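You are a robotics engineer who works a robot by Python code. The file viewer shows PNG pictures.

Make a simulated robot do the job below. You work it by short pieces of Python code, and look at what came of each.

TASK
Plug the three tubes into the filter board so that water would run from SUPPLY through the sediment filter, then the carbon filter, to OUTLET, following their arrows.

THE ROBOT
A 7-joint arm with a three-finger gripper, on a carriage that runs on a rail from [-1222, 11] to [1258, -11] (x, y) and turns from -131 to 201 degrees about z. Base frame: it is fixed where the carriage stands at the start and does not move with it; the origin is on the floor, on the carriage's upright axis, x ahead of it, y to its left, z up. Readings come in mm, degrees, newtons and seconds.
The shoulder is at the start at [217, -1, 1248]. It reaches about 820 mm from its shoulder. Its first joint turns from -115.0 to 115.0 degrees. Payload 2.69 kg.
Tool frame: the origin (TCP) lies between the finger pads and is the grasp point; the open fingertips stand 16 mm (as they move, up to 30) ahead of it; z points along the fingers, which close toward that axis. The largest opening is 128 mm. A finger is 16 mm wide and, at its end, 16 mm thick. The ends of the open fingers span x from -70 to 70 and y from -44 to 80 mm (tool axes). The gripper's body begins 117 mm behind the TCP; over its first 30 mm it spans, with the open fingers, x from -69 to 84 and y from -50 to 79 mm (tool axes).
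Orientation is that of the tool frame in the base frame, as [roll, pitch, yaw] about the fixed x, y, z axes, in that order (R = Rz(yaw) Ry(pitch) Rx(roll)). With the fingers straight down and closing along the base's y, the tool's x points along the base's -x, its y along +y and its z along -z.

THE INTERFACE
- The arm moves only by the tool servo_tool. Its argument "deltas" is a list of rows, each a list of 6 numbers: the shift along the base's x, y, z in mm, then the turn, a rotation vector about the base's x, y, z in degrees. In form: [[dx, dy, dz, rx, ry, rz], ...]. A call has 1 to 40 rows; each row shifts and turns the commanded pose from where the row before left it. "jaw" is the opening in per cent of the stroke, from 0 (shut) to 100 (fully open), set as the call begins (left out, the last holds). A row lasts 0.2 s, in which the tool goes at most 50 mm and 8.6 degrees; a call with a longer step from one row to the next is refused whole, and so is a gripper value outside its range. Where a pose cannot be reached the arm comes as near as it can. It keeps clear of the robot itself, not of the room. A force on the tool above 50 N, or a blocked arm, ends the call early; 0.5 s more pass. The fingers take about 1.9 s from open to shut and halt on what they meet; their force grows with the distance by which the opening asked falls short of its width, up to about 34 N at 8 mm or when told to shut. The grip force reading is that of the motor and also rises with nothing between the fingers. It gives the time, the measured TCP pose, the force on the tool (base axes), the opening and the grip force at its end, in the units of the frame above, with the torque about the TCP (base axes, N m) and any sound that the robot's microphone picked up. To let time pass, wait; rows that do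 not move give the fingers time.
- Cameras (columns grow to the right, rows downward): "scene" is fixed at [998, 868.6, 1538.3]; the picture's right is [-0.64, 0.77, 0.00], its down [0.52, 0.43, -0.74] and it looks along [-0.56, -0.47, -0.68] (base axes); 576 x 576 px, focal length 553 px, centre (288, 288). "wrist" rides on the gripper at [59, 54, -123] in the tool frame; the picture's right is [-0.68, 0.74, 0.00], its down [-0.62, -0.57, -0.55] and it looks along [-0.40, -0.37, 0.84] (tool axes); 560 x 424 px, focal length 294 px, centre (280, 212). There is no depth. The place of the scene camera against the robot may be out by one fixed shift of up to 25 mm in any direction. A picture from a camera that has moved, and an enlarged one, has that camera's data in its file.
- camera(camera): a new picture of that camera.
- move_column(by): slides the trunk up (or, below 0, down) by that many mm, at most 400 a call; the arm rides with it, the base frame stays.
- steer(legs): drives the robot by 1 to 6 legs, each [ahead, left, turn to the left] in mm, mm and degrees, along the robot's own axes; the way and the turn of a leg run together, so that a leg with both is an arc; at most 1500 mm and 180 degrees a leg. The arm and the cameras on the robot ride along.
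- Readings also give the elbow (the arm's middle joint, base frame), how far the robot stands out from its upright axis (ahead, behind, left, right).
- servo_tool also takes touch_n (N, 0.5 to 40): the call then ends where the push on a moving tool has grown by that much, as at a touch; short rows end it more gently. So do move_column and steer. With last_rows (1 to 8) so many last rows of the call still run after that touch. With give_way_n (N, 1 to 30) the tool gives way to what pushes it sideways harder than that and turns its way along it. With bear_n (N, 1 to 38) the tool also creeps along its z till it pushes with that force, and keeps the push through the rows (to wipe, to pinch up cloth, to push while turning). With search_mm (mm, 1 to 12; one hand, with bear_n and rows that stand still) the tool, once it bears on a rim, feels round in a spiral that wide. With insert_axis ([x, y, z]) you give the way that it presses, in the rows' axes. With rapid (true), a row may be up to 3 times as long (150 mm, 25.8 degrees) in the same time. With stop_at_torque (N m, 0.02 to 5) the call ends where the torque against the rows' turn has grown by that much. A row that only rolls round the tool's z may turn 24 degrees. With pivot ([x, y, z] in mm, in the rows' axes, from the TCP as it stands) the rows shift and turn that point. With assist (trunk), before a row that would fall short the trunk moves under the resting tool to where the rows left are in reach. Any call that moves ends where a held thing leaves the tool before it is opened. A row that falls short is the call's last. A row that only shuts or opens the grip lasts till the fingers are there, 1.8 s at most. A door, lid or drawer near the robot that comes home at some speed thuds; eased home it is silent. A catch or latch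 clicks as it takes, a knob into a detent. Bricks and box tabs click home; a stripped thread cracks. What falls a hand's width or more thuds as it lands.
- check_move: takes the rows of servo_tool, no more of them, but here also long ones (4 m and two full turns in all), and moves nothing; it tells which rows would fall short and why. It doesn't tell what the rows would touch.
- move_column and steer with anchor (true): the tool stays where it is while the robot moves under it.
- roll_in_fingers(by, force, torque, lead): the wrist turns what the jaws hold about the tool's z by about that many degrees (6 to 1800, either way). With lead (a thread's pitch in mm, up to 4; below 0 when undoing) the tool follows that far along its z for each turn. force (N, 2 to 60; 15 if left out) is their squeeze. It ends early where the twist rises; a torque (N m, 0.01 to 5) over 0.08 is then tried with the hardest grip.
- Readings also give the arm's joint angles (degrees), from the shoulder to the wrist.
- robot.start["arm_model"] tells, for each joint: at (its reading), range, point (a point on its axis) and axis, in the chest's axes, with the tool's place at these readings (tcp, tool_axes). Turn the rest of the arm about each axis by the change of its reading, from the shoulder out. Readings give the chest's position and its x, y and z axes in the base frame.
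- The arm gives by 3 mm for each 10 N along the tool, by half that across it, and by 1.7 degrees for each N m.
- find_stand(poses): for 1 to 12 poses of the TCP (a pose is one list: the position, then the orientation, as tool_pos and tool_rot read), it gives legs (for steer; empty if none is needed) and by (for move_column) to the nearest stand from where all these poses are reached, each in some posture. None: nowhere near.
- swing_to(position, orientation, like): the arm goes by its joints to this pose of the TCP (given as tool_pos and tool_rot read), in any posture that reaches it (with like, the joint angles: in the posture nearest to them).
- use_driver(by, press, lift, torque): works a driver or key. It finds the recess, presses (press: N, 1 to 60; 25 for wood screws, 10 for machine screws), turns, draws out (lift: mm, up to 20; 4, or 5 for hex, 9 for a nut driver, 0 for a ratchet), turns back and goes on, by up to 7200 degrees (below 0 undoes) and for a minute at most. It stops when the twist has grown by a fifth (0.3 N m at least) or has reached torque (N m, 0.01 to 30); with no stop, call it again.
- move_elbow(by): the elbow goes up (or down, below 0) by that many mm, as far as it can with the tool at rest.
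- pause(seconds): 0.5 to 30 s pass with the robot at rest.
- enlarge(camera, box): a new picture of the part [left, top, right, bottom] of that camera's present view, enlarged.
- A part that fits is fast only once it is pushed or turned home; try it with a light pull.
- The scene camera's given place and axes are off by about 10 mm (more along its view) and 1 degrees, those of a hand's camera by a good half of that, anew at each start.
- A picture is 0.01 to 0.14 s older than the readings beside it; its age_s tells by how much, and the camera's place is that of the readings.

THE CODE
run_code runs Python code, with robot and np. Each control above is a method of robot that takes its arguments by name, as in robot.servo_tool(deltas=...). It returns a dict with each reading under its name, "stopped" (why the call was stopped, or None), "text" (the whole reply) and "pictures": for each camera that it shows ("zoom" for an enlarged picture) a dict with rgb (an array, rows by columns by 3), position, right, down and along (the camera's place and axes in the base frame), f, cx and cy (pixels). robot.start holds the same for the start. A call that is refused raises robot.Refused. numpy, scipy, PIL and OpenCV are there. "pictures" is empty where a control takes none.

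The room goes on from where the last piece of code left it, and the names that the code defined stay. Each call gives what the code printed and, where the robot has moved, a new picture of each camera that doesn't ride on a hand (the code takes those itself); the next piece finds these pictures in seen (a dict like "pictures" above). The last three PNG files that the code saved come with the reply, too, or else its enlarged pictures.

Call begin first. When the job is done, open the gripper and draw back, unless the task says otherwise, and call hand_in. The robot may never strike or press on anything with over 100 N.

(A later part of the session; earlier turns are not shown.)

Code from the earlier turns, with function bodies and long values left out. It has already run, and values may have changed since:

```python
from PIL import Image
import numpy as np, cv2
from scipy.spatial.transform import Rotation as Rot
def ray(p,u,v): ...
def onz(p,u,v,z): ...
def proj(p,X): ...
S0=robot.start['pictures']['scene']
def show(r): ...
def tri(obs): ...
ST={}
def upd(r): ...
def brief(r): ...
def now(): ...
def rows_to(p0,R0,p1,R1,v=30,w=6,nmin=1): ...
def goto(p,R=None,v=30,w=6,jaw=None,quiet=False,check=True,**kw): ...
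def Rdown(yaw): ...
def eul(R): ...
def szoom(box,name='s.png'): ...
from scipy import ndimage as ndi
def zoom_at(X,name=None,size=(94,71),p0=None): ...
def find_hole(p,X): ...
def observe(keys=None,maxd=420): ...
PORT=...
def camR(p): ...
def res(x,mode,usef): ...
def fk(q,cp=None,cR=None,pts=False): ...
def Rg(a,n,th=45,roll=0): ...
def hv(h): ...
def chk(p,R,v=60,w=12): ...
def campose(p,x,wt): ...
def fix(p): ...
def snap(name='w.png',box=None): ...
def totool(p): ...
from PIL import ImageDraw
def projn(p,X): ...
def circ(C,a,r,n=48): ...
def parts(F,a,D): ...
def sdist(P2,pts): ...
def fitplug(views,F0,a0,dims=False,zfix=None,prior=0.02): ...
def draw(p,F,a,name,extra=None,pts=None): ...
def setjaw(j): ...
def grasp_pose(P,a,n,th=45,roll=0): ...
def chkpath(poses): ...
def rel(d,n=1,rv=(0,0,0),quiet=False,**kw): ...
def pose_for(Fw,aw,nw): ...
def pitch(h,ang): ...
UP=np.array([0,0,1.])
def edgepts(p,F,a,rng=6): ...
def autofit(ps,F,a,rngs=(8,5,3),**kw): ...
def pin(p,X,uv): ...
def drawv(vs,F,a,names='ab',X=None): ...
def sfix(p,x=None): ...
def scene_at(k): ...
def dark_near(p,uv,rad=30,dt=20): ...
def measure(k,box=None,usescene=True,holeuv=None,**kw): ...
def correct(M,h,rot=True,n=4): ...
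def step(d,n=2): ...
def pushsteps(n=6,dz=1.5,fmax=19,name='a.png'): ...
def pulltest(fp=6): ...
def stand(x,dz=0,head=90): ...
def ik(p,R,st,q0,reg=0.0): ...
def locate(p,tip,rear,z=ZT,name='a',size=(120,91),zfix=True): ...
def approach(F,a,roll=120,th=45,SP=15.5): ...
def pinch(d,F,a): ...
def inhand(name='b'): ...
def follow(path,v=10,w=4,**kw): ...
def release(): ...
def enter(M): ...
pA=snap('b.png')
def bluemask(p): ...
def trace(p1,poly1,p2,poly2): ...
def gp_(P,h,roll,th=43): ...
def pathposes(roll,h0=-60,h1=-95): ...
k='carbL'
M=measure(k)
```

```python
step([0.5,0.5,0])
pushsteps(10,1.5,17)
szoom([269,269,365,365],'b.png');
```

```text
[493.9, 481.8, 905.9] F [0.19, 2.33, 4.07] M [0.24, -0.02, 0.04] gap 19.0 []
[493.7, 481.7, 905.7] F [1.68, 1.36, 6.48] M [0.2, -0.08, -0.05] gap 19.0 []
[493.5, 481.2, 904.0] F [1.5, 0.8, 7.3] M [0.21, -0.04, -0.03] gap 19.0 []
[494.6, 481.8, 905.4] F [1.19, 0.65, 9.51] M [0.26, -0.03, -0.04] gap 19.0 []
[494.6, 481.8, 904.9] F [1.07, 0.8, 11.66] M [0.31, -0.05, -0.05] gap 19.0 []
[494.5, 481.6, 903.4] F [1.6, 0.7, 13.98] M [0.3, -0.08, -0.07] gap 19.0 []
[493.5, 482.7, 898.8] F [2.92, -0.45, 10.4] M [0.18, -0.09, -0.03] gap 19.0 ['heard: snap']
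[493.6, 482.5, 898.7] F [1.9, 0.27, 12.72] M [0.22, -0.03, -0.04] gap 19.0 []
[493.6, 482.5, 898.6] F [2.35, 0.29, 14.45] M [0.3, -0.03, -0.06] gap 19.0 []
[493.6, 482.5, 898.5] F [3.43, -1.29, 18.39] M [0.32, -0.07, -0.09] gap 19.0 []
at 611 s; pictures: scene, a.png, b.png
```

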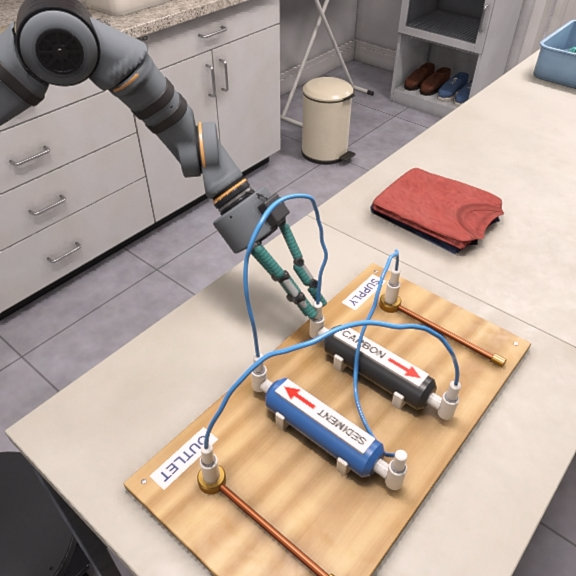

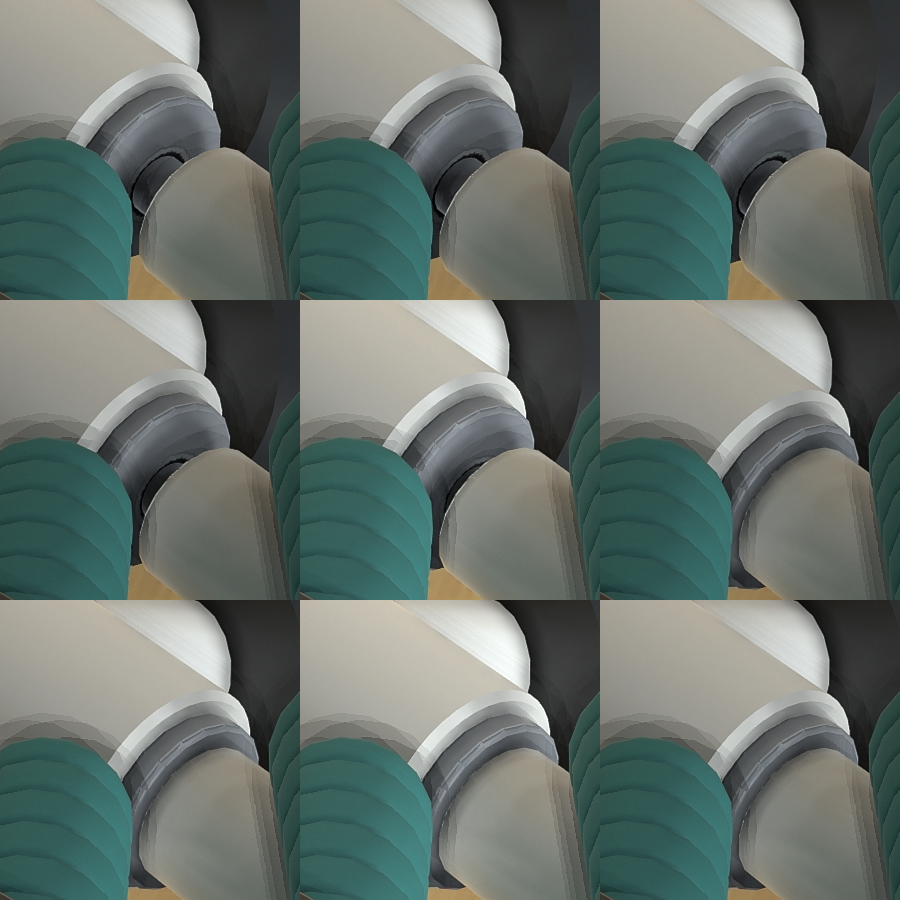

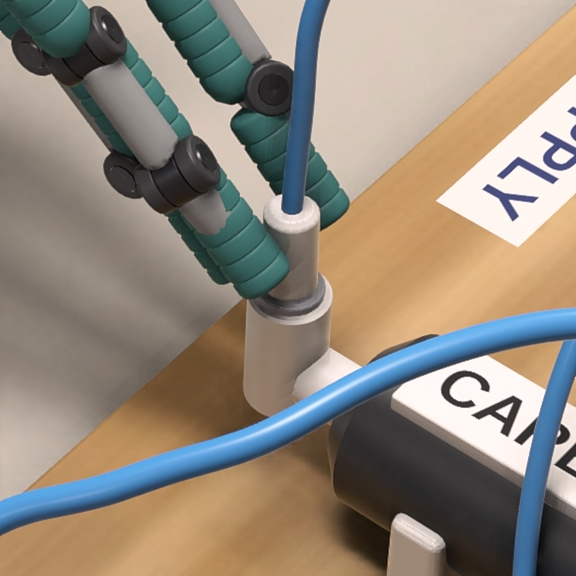

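```python
pulltest(4)
r=setjaw(28);print(r['finger_gap'],r['mean force'])
rel(-ST['R'][:,2]*40+hv(-85)*20,8,touch_n=6)
ok=follow([(ST['p']+[0,-110,50],ST['R'])],v=15)
upd(robot.pause(seconds=3))
szoom([170,170,500,500],'b.png');snap('c.png');
```

```text
[493.6, 482.8, 898.7] F [1.51, 0.93, 9.35] M [0.2, 0.0, -0.03] gap 19.0 []
[493.5, 482.9, 898.7] F [1.94, 1.74, 7.77] M [0.18, -0.02, -0.04] gap 19.0 []
[493.5, 482.9, 898.8] F [1.9, 1.95, 6.07] M [0.2, -0.01, -0.05] gap 19.0 []
[493.5, 483.0, 898.8] F [0.6, 1.31, 4.66] M [0.11, -0.03, -0.07] gap 19.0 []
[493.6, 483.0, 898.8] F [-0.35, 2.8, 2.37] M [0.16, 0.02, 0.0] gap 19.0 []
[493.5, 483.2, 899.0] F [0.4, 1.05, -2.0] M [-0.01, 0.01, -0.02] gap 19.0 []
[493.3, 482.5, 900.4] F [1.08, 0.61, -4.73] M [-0.1, -0.07, -0.02] gap 19.0 []
[493.4, 482.3, 900.2] F [0.44, 2.36, -1.09] M [0.05, -0.03, -0.04] gap 19.0 []
35.5 [-0.16, -0.19, -0.31]
t 624.2 pos [498.8, 435.1, 929.6] rot [154.4, 36.8, -123.6] F [0.4, 0.4, 0.3] M [-0.02, -0.01, 0.01] gap 35.5 gf 0.1 stop None
   q [17.6, 0.4, 42.5, 105.8, 107.2, -41.9, -8.2]
t 626.4 pos [499.1, 325.4, 980.7] rot [154.4, 36.8, -123.6] F [0.1, 0.0, 0.2] M [-0.02, -0.01, -0.02] gap 35.5 gf 0.1 stop None
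   q [6.5, -0.1, 29.5, 116.1, 120.8, -49.9, -8.0]
at 629 s; pictures: scene, a.png, b.png, c.png
```

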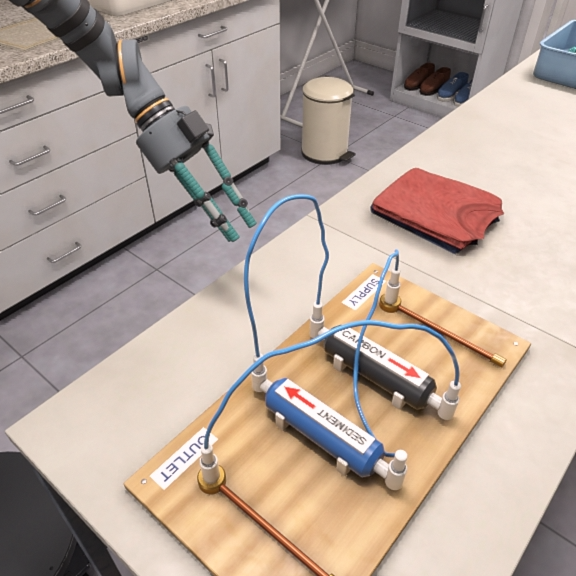

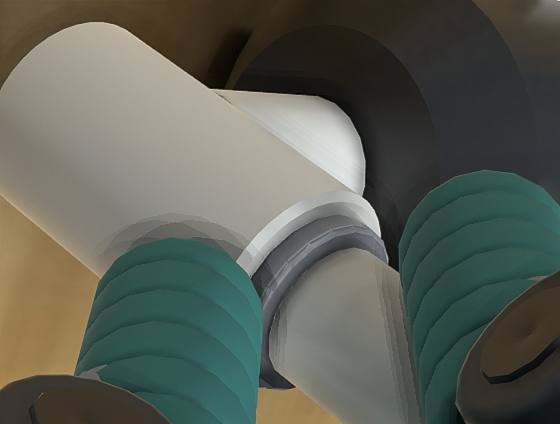

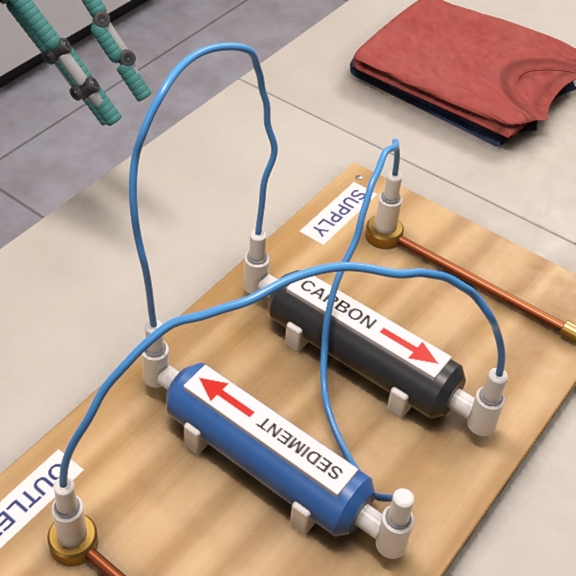

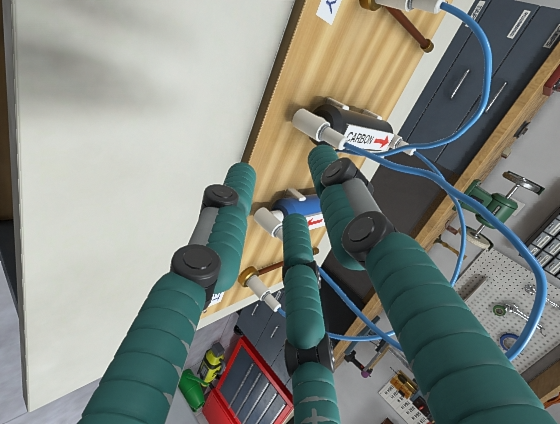

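```python
ok=follow([([480,150,1020],ST['R'])],v=20)
r=upd(robot.move_column(by=180));brief(r)
st=(np.array(r['chest position']),np.array(r['chest axes']).T)
P=([520,80,1220],Rdown(-10))
q,e=ik(*P,st,[0,0,18,100,-20,70,-22]);print(q.round(),e)
r=upd(robot.swing_to(position=[520,80,1220],orientation=[180,0,-10],like=list(map(float,q))));brief(r)
print(r['robot x, y, heading'],r['chest position'])
```

```text
t 631.9 pos [478.8, 149.6, 1018.3] rot [154.4, 36.9, -123.7] F [0.6, 0.1, 0.0] M [-0.03, -0.02, -0.01] gap 35.5 gf 0.1 stop None
   q [-13.9, -0.7, 24.9, 112.6, 144.0, -68.2, -4.0]
t 634.6 pos [478.7, 149.9, 1197.5] rot [154.4, 36.8, -123.7] F [0.3, 0.8, -0.3] M [0.0, -0.01, 0.0] gap 35.5 gf 0.0 stop None
   q [-11.1, -4.7, 24.7, 112.3, 145.3, -69.3, -3.6]
[-10.  16.  12. 104. -21.  75. -26.] 0.0011976967777395117
t 638.7 pos [521.0, 80.2, 1220.5] rot [179.9, 0.1, -10.1] F [-0.2, -0.2, -0.5] M [0.01, -0.01, 0.03] gap 35.5 gf 0.0 stop None
   q [-10.8, 16.9, 12.6, 104.5, -20.6, 74.0, -25.9]
[1042.9, -9.3, 170.6] [1046.7, -9.8, 1302.5]
at 639 s; pictures: scene
```

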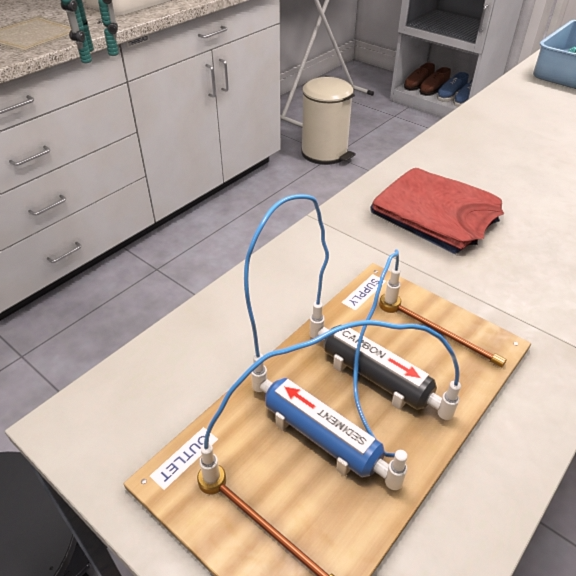

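```python
h=np.radians(r['robot x, y, heading'][2]);dx=np.array([380-r['robot x, y, heading'][0],6.0])
r=upd(robot.steer(legs=[[float(dx@[np.cos(h),np.sin(h)]),float(dx@[-np.sin(h),np.cos(h)]),0],[0,0,-80]]));brief(r);print(r['robot x, y, heading'],r['chest position'])
ok=follow([([380,660,1180],Rdown(-135))],v=20,jaw=100)
now();pB=snap('a.png');sB=sfix(szoom([170,170,500,500],'b.png'))
```

```text
t 645.5 pos [395.5, 530.4, 1220.4] rot [179.9, 0.2, -90.2] F [0.7, 0.1, -0.2] M [-0.04, 0.02, 0.0] gap 35.5 gf 0.1 stop None
   q [-10.8, 16.9, 12.6, 104.5, -20.5, 74.0, -26.0]
[397.0, -0.2, 90.4] [396.8, -4.1, 1302.6]
t 648.5 pos [378.6, 659.7, 1178.9] rot [180.0, -0.3, -134.8] F [0.2, 0.1, 0.5] M [0.04, 0.0, 0.01] gap 128.0 gf 0.0 stop None
   q [-12.1, 15.1, 42.0, 64.8, -25.4, 87.3, 17.0]
at 649 s; pictures: scene, a.png, b.png
```

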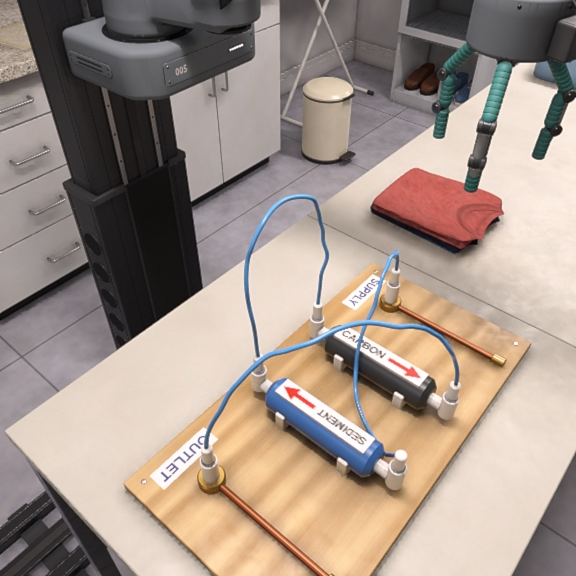

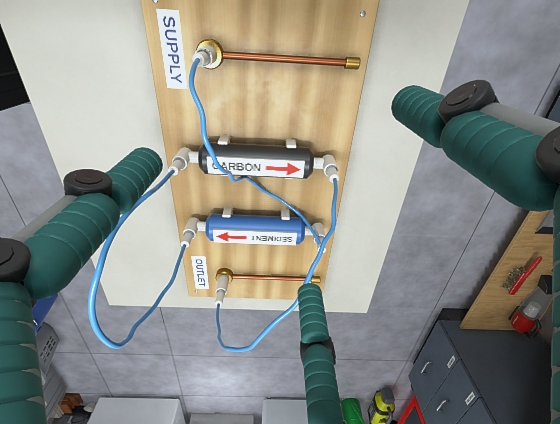

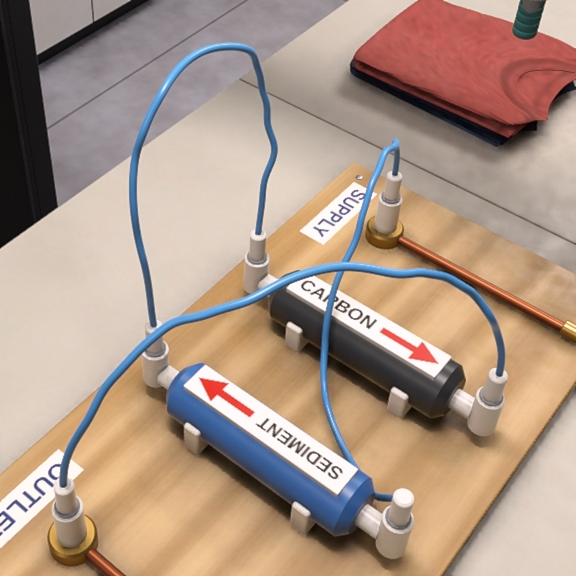

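```python
ok=follow([([330,740,1080],Rdown(-165))],v=20)
now();pC=snap('a.png')
DT=[(p_,ndi.distance_transform_edt(~bluemask(p_))) for p_ in(pB,pC,pA)]
def trace3(poly,use=(0,1,2)):
    out=[]
    for uv in poly:
        o,d=ray(sB,*uv);X=o+np.outer(np.arange(400,1200,1.),d);X=X[(X[:,2]>818)&(X[:,2]<1160)];c=0
        for i in use:
            p_,D=DT[i];q=projn(p_,X);ins=(q[:,0]>0)&(q[:,0]<559)&(q[:,1]>0)&(q[:,1]<423)
            c=c+np.where(ins,np.minimum(ndi.map_coordinates(D,[q[:,1],q[:,0]],order=1,mode='nearest'),8),3)
        c=ndi.gaussian_filter1d(c,2);j=c.argmin();out.append(X[j]);print(uv,X[j],round(c[j],1))
    return np.array(out)
print('A');TA=trace3([(396,165),(394,143),(380,162),(366,205),(352,245),(338,285),(328,330),(324,370),(327,410),(345,455)])
print('C');TC=trace3([(500,370),(499,330),(485,297),(455,278),(410,273),(360,268),(310,272),(260,293),(210,312),(165,327),(115,375),(75,440)])
print('B');TB=trace3([(259,225),(263,190),(274,150),(267,110),(256,60),(225,47),(180,67),(148,120),(133,180),(140,250),(152,315)],use=(0,1))
```

```text
would fall short: row 4 (row 4: the arm is stretched; short by 12.0 mm and 3.0 degrees; no clear posture reaches the last pose from here; it does with the tool turned by [8.0, 13.0, 0.0] degrees about the base axes; with assist the robot looks for a place from which the rows are in reach)
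A
(396, 165) [343.9 556.5 912.2] 1.0
(394, 143) [360.8 558.6 951.1] 0.0
(380, 162) [422.  578.1 979. ] 0.1
(366, 205) [456.9 589.1 960.4] 0.8
(352, 245) [478.2 592.7 931.4] 0.8
(338, 285) [499.5 596.4 901.8] 3.2
(328, 330) [ 645.1  671.7 1035.8] 4.4
(324, 370) [583.8 639.8 905.3] 0.0
(327, 410) [598.2 655.1 881.8] 0.0
(345, 455) [611.  682.9 861.8] 0.0
C
(500, 370) [495.3 745.4 905.1] 0.4
(499, 330) [503.2 737.1 954.7] 0.8
(485, 297) [ 522.6  725.7 1000.3] 2.8
(455, 278) [513.4 698.1 993.2] 1.0
(410, 273) [522.4 667.  984.5] 8.0
(360, 268) [ 608.3  668.5 1061.2] 3.3
(310, 272) [ 634.9  647.7 1065. ] 3.2
(260, 293) [569.4 564.7 928.9] 1.2
(210, 312) [ 693.2  613.7 1052.9] 3.4
(165, 327) [ 711.8  592.1 1038.8] 0.7
(115, 375) [ 742.7  575.  1005.9] 0.6
(75, 440) [770.2 558.6 947.2] 0.8
B
(259, 225) [ 639.4  609.4 1086. ] 0.4
(263, 190) [486.5 503.5 948.2] 1.6
(274, 150) [477.9 506.4 989.6] 0.8
(267, 110) [ 542.1  542.  1087.3] 1.4
(256, 60) [ 491.6  493.3 1082.6] 0.1
(225, 47) [ 523.8  487.6 1108.7] 0.2
(180, 67) [ 574.4  487.3 1117.7] 0.0
(148, 120) [ 566.   445.1 1043.8] 0.0
(133, 180) [566.8 424.8 969.6] 0.0
(140, 250) [639.  500.7 991.3] 0.6
(152, 315) [631.8 502.5 910.9] 0.6
at 650 s; pictures: scene, a.png
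```

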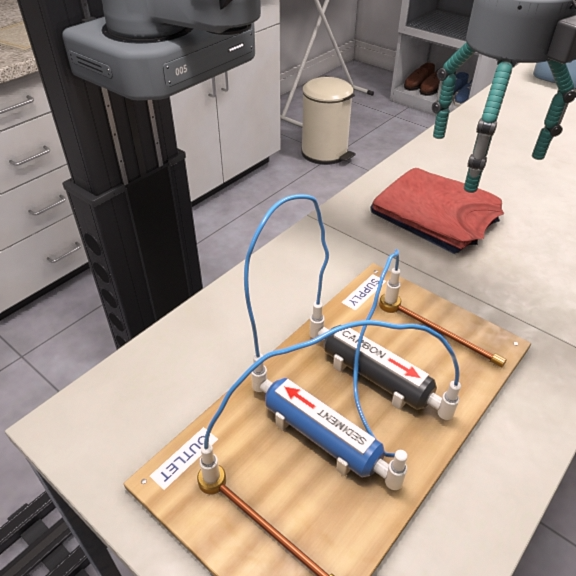

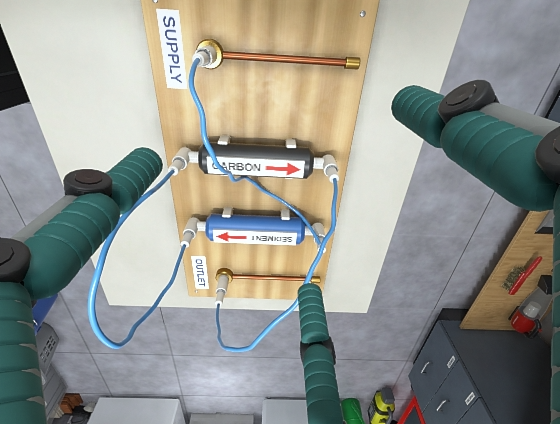

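```python
ok=follow([([400,620,1180],Rdown(-105))],v=20,jaw=30)
def Rt(t,h=15): return Rot.from_rotvec(np.cross(UP,hv(h))*np.radians(t)).as_matrix()@Rdown(-105)
GP=np.array([483,593.5,925.])
def tgrasp(P,t):
    R=Rt(t);return np.array(P)-3.7*hv(-75)-R[:,2]*15,R
G=tgrasp(GP,12)
pth=[(G[0]-G[1][:,2]*160-[30,0,0],G[1]),(G[0]-G[1][:,2]*50,G[1]),G,tgrasp([478,600,990],0),tgrasp([460,612,1040],-18),tgrasp([440,618,1062],-35)]
chkpath(pth)
ok=follow(pth[:2],v=10,touch_n=4)
now();pD=snap('a.png');pDz=zoom_at(GP,'c.png',size=(180,136));sD=sfix(szoom([300,240,440,380],'b.png'))
```

```text
t 651.6 pos [399.1, 619.4, 1181.5] rot [179.9, 0.2, -105.2] F [-0.4, 0.9, -0.3] M [0.06, -0.02, -0.04] gap 38.4 gf 0.1 stop None
   q [-9.5, 14.7, 32.3, 82.5, -21.6, 76.9, -10.9]
6 every row is in reach
t 657.0 pos [488.4, 605.2, 1095.2] rot [169.9, -5.9, -104.3] F [0.0, -0.7, 0.2] M [0.0, 0.0, -0.04] gap 38.7 gf 0.0 stop None
   q [2.4, 17.6, 44.3, 83.1, -8.2, 70.3, -30.2]
t 661.8 pos [495.1, 603.0, 988.6] rot [169.5, -6.1, -104.4] F [0.5, 0.7, -0.5] M [0.0, -0.01, 0.02] gap 38.7 gf 0.2 stop None
   q [1.8, 19.7, 58.1, 84.1, -0.3, 53.5, -30.4]
at 662 s; pictures: scene, a.png, c.png, b.png
```

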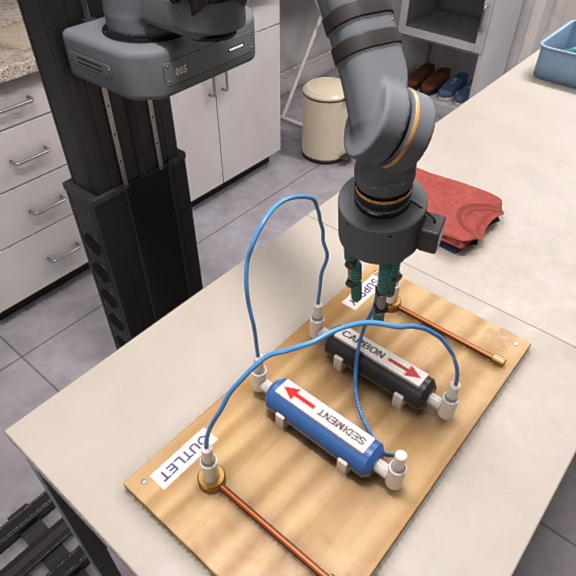

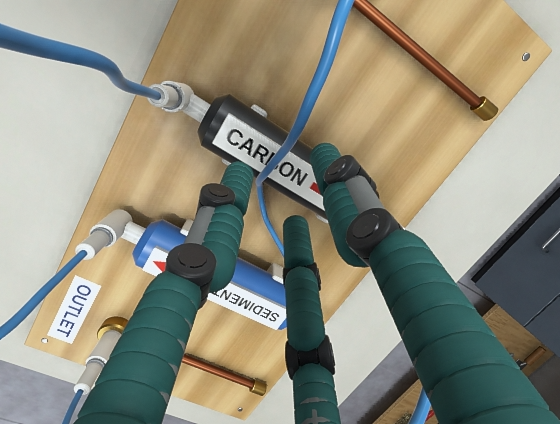

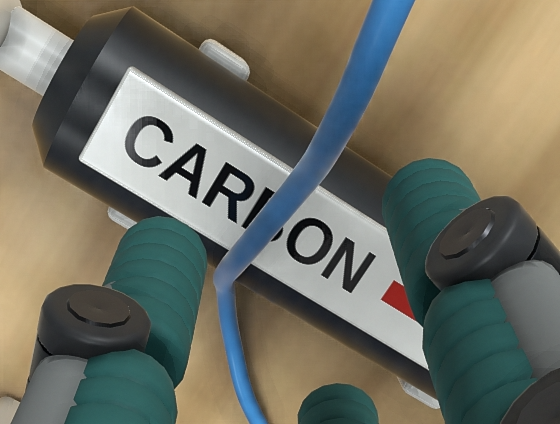

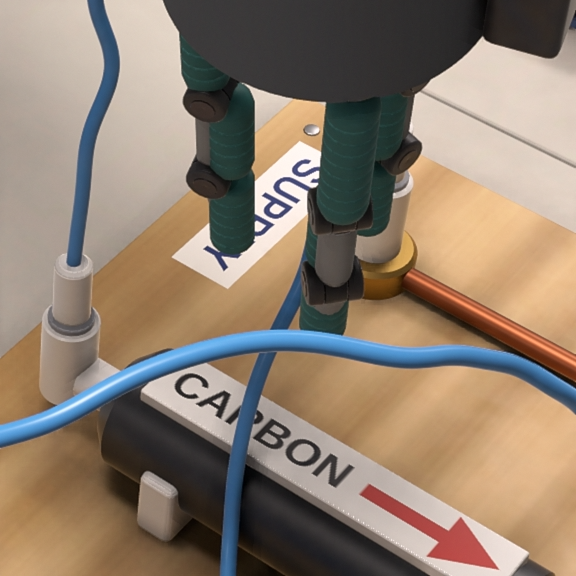

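```python
DT=[(p_,ndi.distance_transform_edt(~bluemask(p_))-ndi.distance_transform_edt(bluemask(p_))) for p_ in(pB,sB,pA)]
for uv in [(388,10),(362,70),(340,125),(312,170),(280,212),(252,245),(226,277),(226,320),(238,375),(255,418)]:
    o,d=ray(pDz,*uv);X=o+np.outer(np.arange(100,400,.5),d);X=X[(X[:,2]>818)];cs=[]
    for p_,D in DT:
        q=projn(p_,X);cs.append(np.minimum(ndi.map_coordinates(D,[q[:,1]-.5,q[:,0]-.5],order=1,mode='nearest'),8))
    j=np.sum(cs,0).argmin();print(uv,X[j],[round(c[j],1) for c in cs])
```

```text
(388, 10) [441.7 583.5 972.8] [np.float64(-2.6), np.float64(-0.5), np.float64(-2.0)]
(362, 70) [450.8 586.  965.9] [np.float64(-2.0), np.float64(-2.9), np.float64(-2.0)]
(340, 125) [460.2 589.1 956.8] [np.float64(-1.4), np.float64(-2.9), np.float64(-1.9)]
(312, 170) [470.5 591.6 941.5] [np.float64(-0.8), np.float64(-1.7), np.float64(-1.9)]
(280, 212) [483.1 593.3 924.3] [np.float64(-1.3), np.float64(-2.8), np.float64(-1.4)]
(252, 245) [494.9 593.9 910.9] [np.float64(-1.3), np.float64(-2.6), np.float64(-2.0)]
(226, 277) [511.1 596.7 882.6] [np.float64(2.8), np.float64(-2.0), np.float64(0.2)]
(226, 320) [534.9 611.2 833.5] [np.float64(-0.7), np.float64(-1.3), np.float64(-1.1)]
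(238, 375) [551.4 625.8 828. ] [np.float64(0.2), np.float64(-2.7), np.float64(-1.3)]
(255, 418) [563.5 640.1 824.7] [np.float64(-1.0), np.float64(-2.6), np.float64(-1.4)]
at 662 s; pictures: none, as the robot has not moved
```

```python
q=snap(None);ST['p']=q['tp']
goto(*G,v=6,touch_n=3);now();snap('a.png',[200,90,380,226])
r=setjaw(8);brief(r);print(r['mean force'])
snap('c.png',[200,90,380,226]);szoom([300,240,440,380],'b.png');
```

```text
t 664.9 pos [487.2, 598.6, 939.5] rot [169.5, -6.0, -104.8] F [0.0, -0.1, 0.2] M [0.0, 0.0, -0.02] gap 38.7 gf 0.0 stop None
   q [0.6, 20.3, 64.7, 83.8, 3.7, 46.2, -29.8]
t 667.1 pos [487.2, 598.5, 939.4] rot [169.5, -6.0, -104.9] F [-0.3, -0.6, -0.1] M [0.02, -0.03, 0.02] gap 9.3 gf 9.7 stop None
   q [0.6, 20.3, 64.7, 83.8, 3.7, 46.2, -29.8]
[0.08, 0.01, 0.08]
at 667 s; pictures: scene, a.png, c.png, b.png
```

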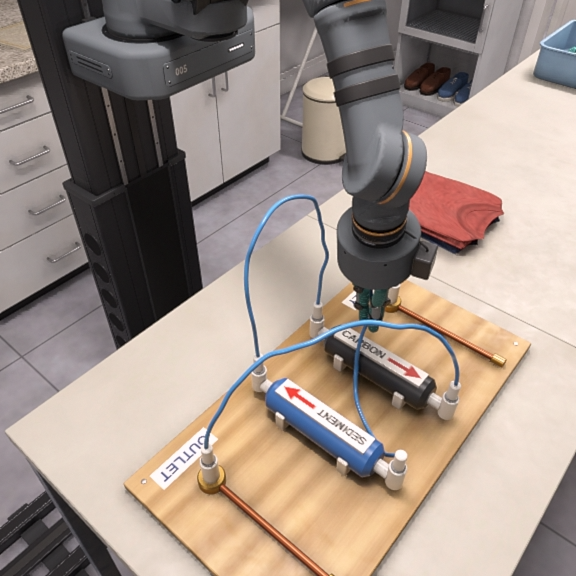

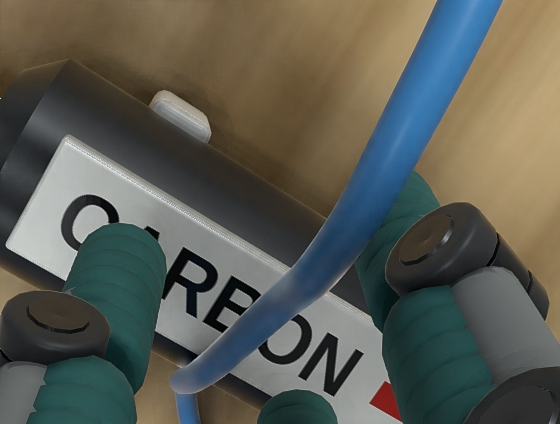

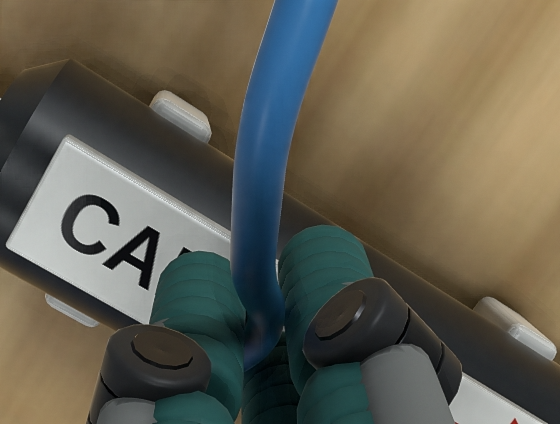

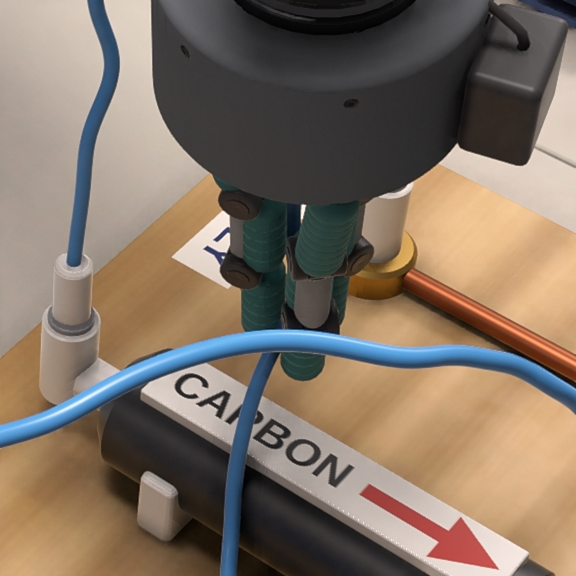

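```python
ok=follow([tgrasp([478,600,985],0)],v=5,w=2,touch_n=4);szoom([290,200,490,500],'a.png')
if ok: ok=follow([tgrasp([460,610,1032],-18)],v=5,w=2,touch_n=4);szoom([290,200,490,500],'b.png')
now();snap('c.png');
```

```text
t 670.2 pos [475.0, 603.7, 1000.1] rot [179.7, 0.0, -105.0] F [0.1, -0.1, -0.1] M [-0.03, 0.01, 0.05] gap 9.3 gf 8.8 stop None
   q [-7.7, 23.1, 51.2, 95.0, -9.6, 39.1, -10.3]
t 673.3 pos [454.1, 613.7, 1046.9] rot [-163.8, 9.0, -103.7] F [-0.4, 0.0, -0.1] M [0.02, -0.02, -0.03] gap 9.3 gf 8.1 stop None
   q [-23.2, 29.3, 44.8, 99.5, -42.6, 38.8, 26.6]
at 674 s; pictures: scene, a.png, b.png, c.png
```

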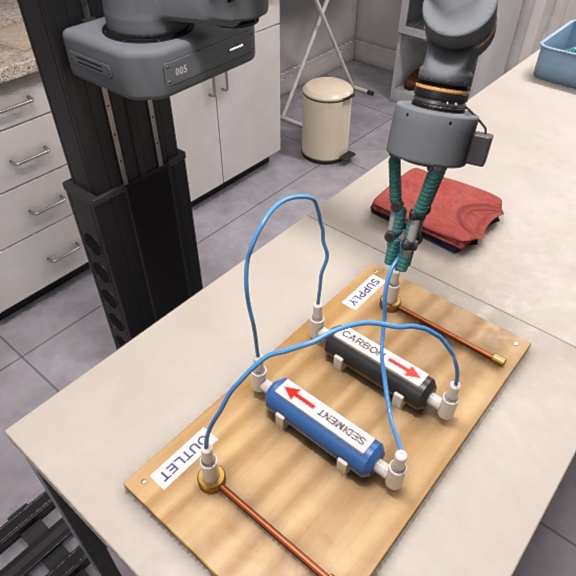

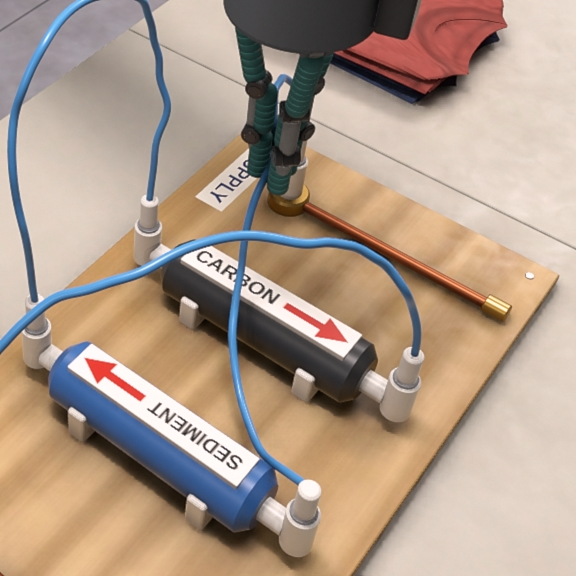

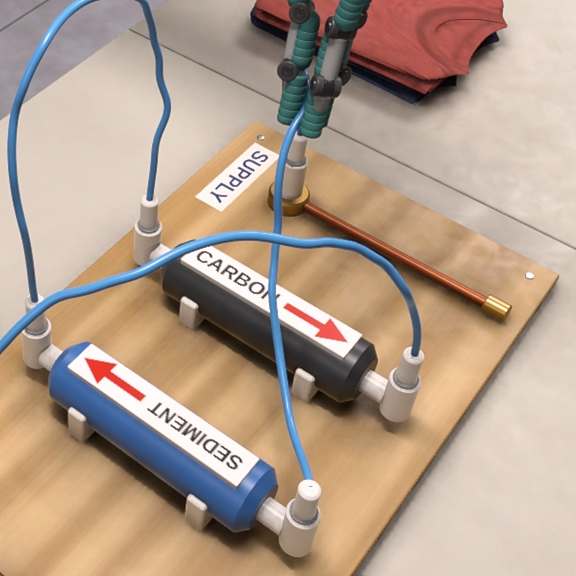

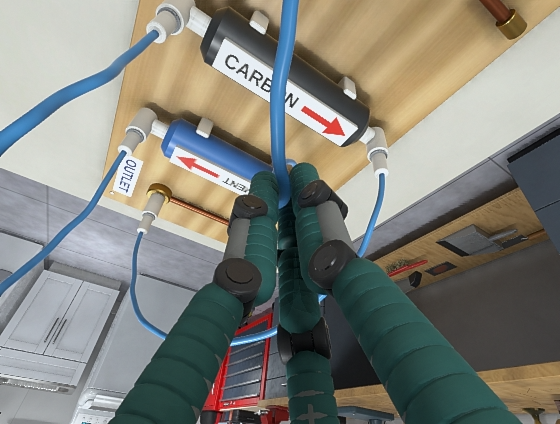

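```python
ok=follow([tgrasp([438,615,1055],-35)],v=5,w=2,touch_n=4);szoom([290,200,490,500],'a.png')
if ok: ok=follow([tgrasp([440,618,1055],-48)],v=5,w=2,touch_n=4)
r=now();print(r['mean force']);szoom([290,200,490,500],'b.png');snap('c.png');
```

```text
t 676.1 pos [429.0, 615.4, 1067.4] rot [-148.8, 16.7, -100.2] F [0.0, 0.2, 0.4] M [0.0, 0.0, 0.03] gap 9.3 gf 8.3 stop None
   q [-38.4, 35.8, 47.5, 98.4, -70.0, 48.7, 52.0]
t 678.1 pos [427.2, 619.1, 1065.2] rot [-136.2, 21.7, -96.2] F [-0.4, -0.4, -0.9] M [0.01, 0.05, -0.01] gap 9.3 gf 8.0 stop None
   q [-43.6, 35.8, 54.9, 95.7, -86.9, 60.0, 65.0]
[-0.24, -0.03, -0.14]
at 679 s; pictures: scene, a.png, b.png, c.png
```

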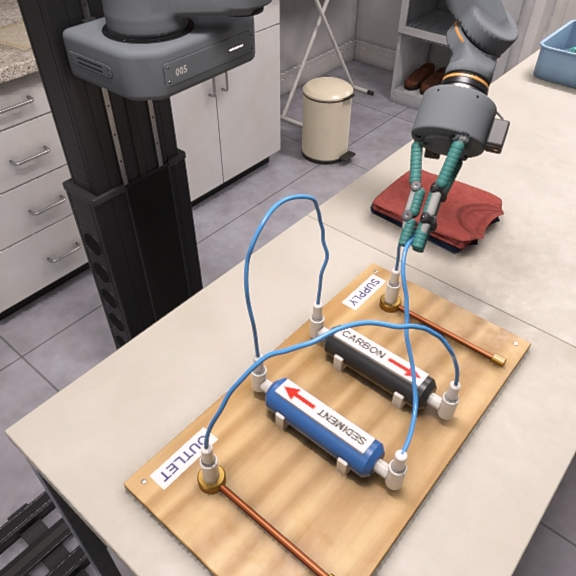

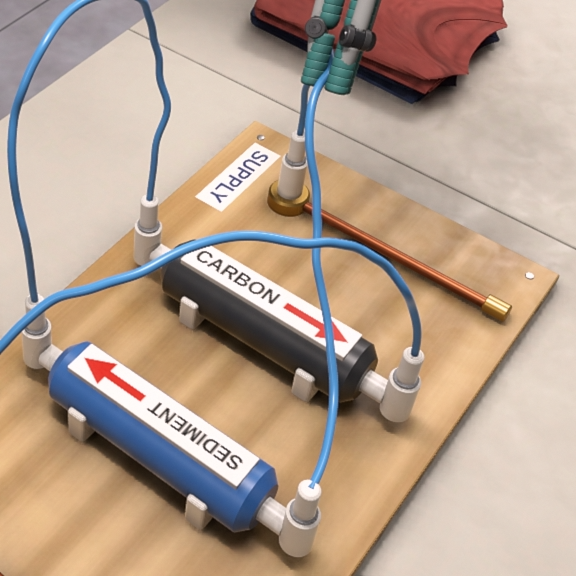

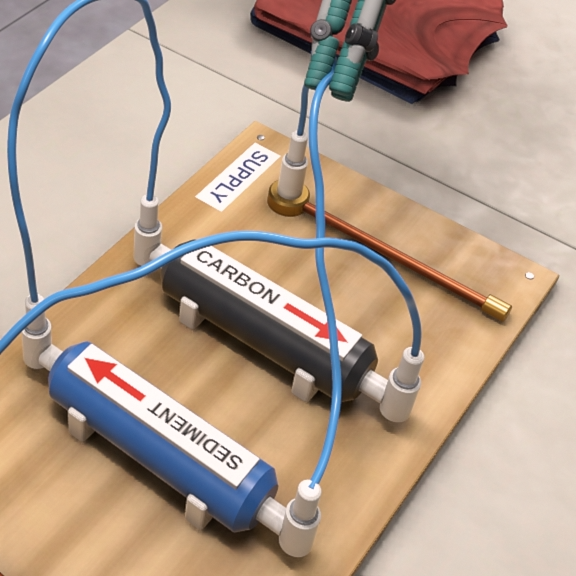

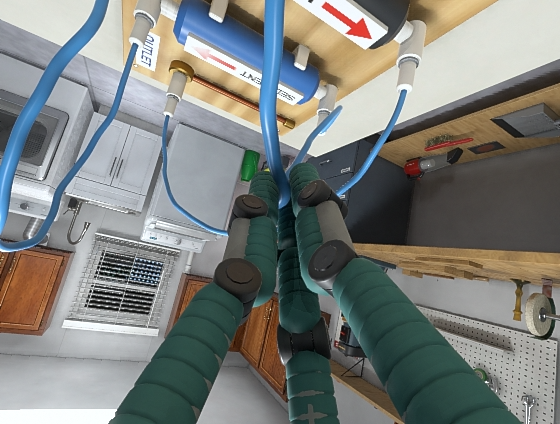

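```python
r=setjaw(20);r=setjaw(45);szoom([290,200,490,500],'a.png')
ok=follow([(ST['p']-ST['R'][:,2]*75+[0,0,10],ST['R'])],v=6,touch_n=4)
upd(robot.pause(seconds=5));szoom([170,170,500,500],'b.png');snap('c.png');
```

```text
t 684.8 pos [374.8, 603.4, 1125.1] rot [-136.2, 21.5, -96.2] F [0.5, -0.1, -0.1] M [-0.01, -0.02, 0.0] gap 57.3 gf 0.1 stop None
   q [-46.4, 31.7, 46.0, 96.5, -79.6, 68.2, 55.2]
at 690 s; pictures: scene, a.png, b.png, c.png
```

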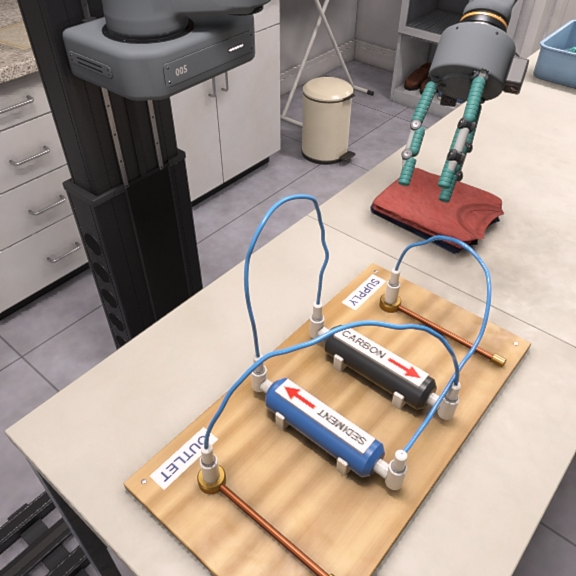

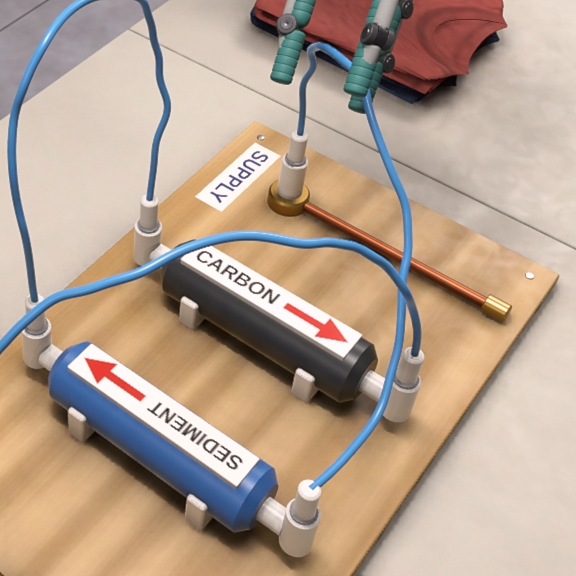

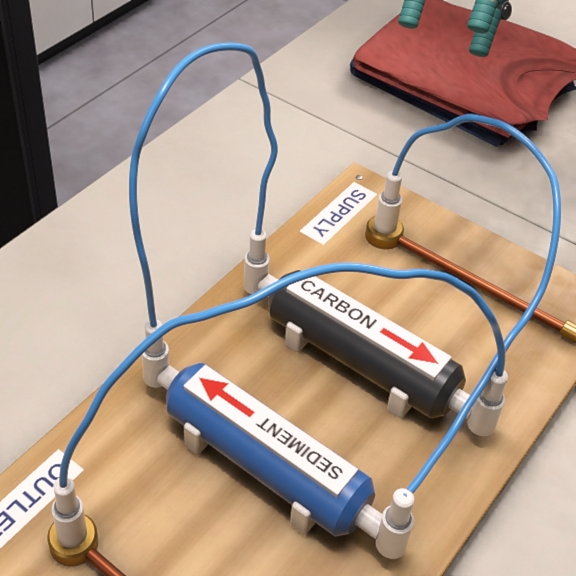

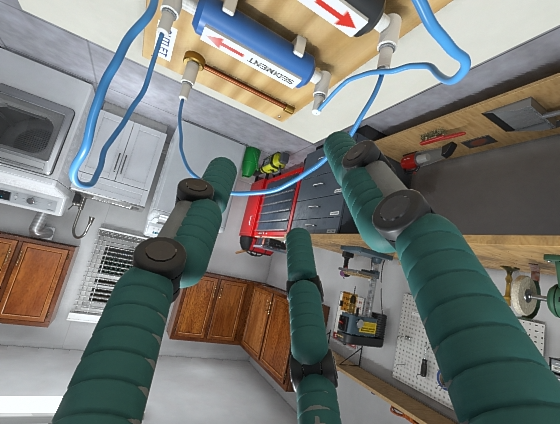

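```python
ok=follow([([300,540,1200],Rt(-20)),([260,400,1220],Rdown(-100))],v=20,jaw=100)
r=upd(robot.pause(seconds=8));brief(r)
tiles=[]
for k in ['supply','sedR','sedL','carbL','carbR','outlet']:
    u,v=proj(sfix(S0),PORT[k]+[0,0,8]);z=szoom([u-36,v-36,u+36,v+36],None)
    t=Image.fromarray(z['rgb']).resize((360,360));ImageDraw.Draw(t).text((5,5),k,fill='red');tiles.append(np.array(t))
Image.fromarray(np.vstack([np.hstack(tiles[:3]),np.hstack(tiles[3:])])).save('a.png')
snap('b.png');
```

```text
t 692.4 pos [301.5, 540.0, 1200.8] rot [-162.6, 9.7, -103.2] F [0.4, -1.1, -0.4] M [0.0, 0.0, 0.01] gap 127.5 gf 0.0 stop None
   q [-41.8, 29.4, 21.1, 100.7, -42.5, 70.1, 20.6]
t 694.5 pos [261.4, 401.8, 1219.8] rot [-179.8, 0.3, -100.5] F [0.5, 0.7, -0.5] M [-0.06, -0.03, 0.02] gap 127.5 gf 0.1 stop None
   q [-43.1, 36.8, -4.1, 125.5, -19.2, 68.5, -1.2]
t 702.5 pos [261.1, 401.3, 1219.5] rot [-179.8, 0.3, -100.5] F [-0.8, -0.7, 0.1] M [-0.03, 0.02, 0.01] gap 127.5 gf 0.0 stop None
   q [-43.1, 36.8, -4.1, 125.6, -19.2, 68.5, -1.2]
at 703 s; pictures: scene, a.png, b.png
```

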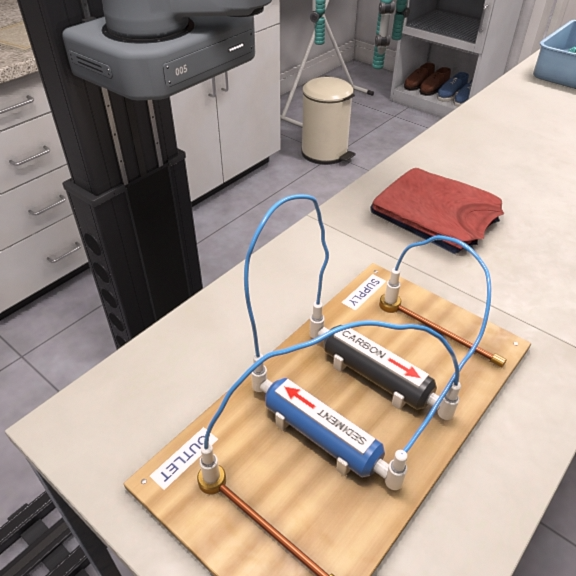

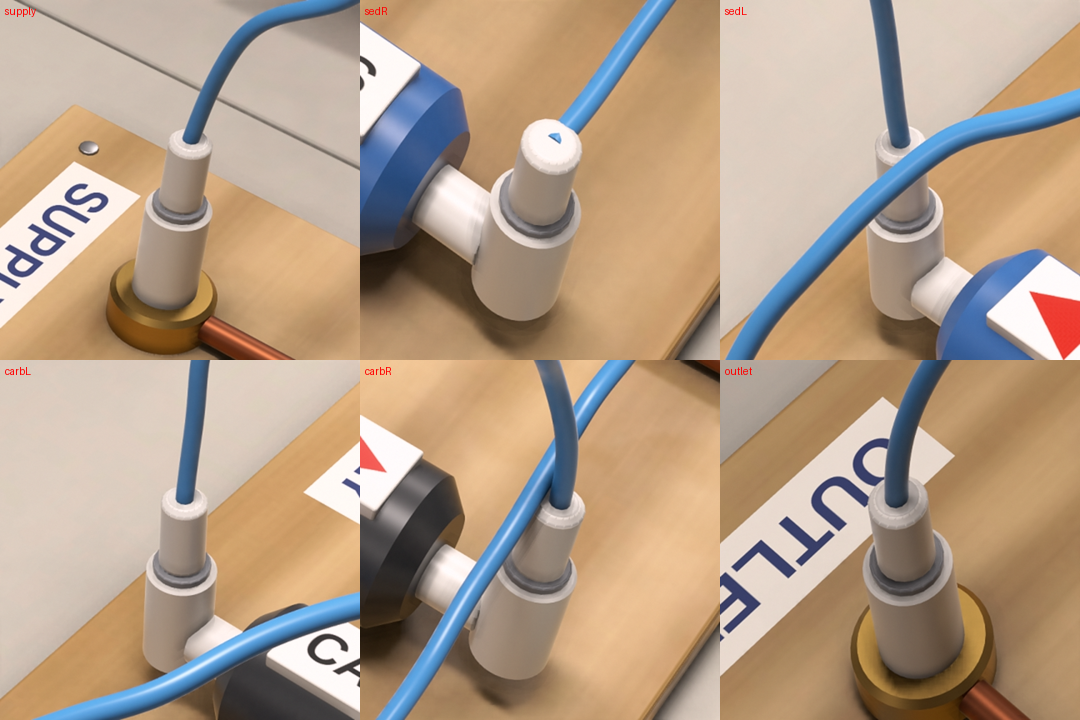

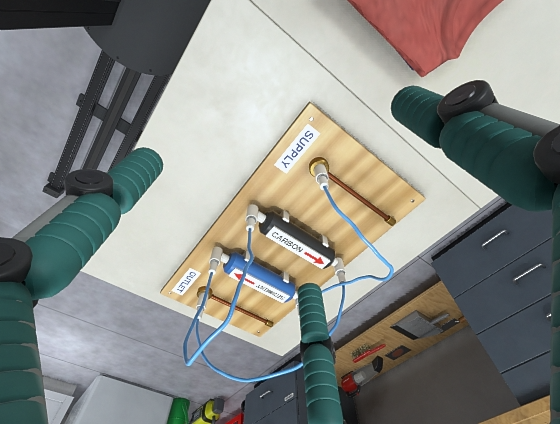

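Request:
hand_in()

```text
Handed in.
```

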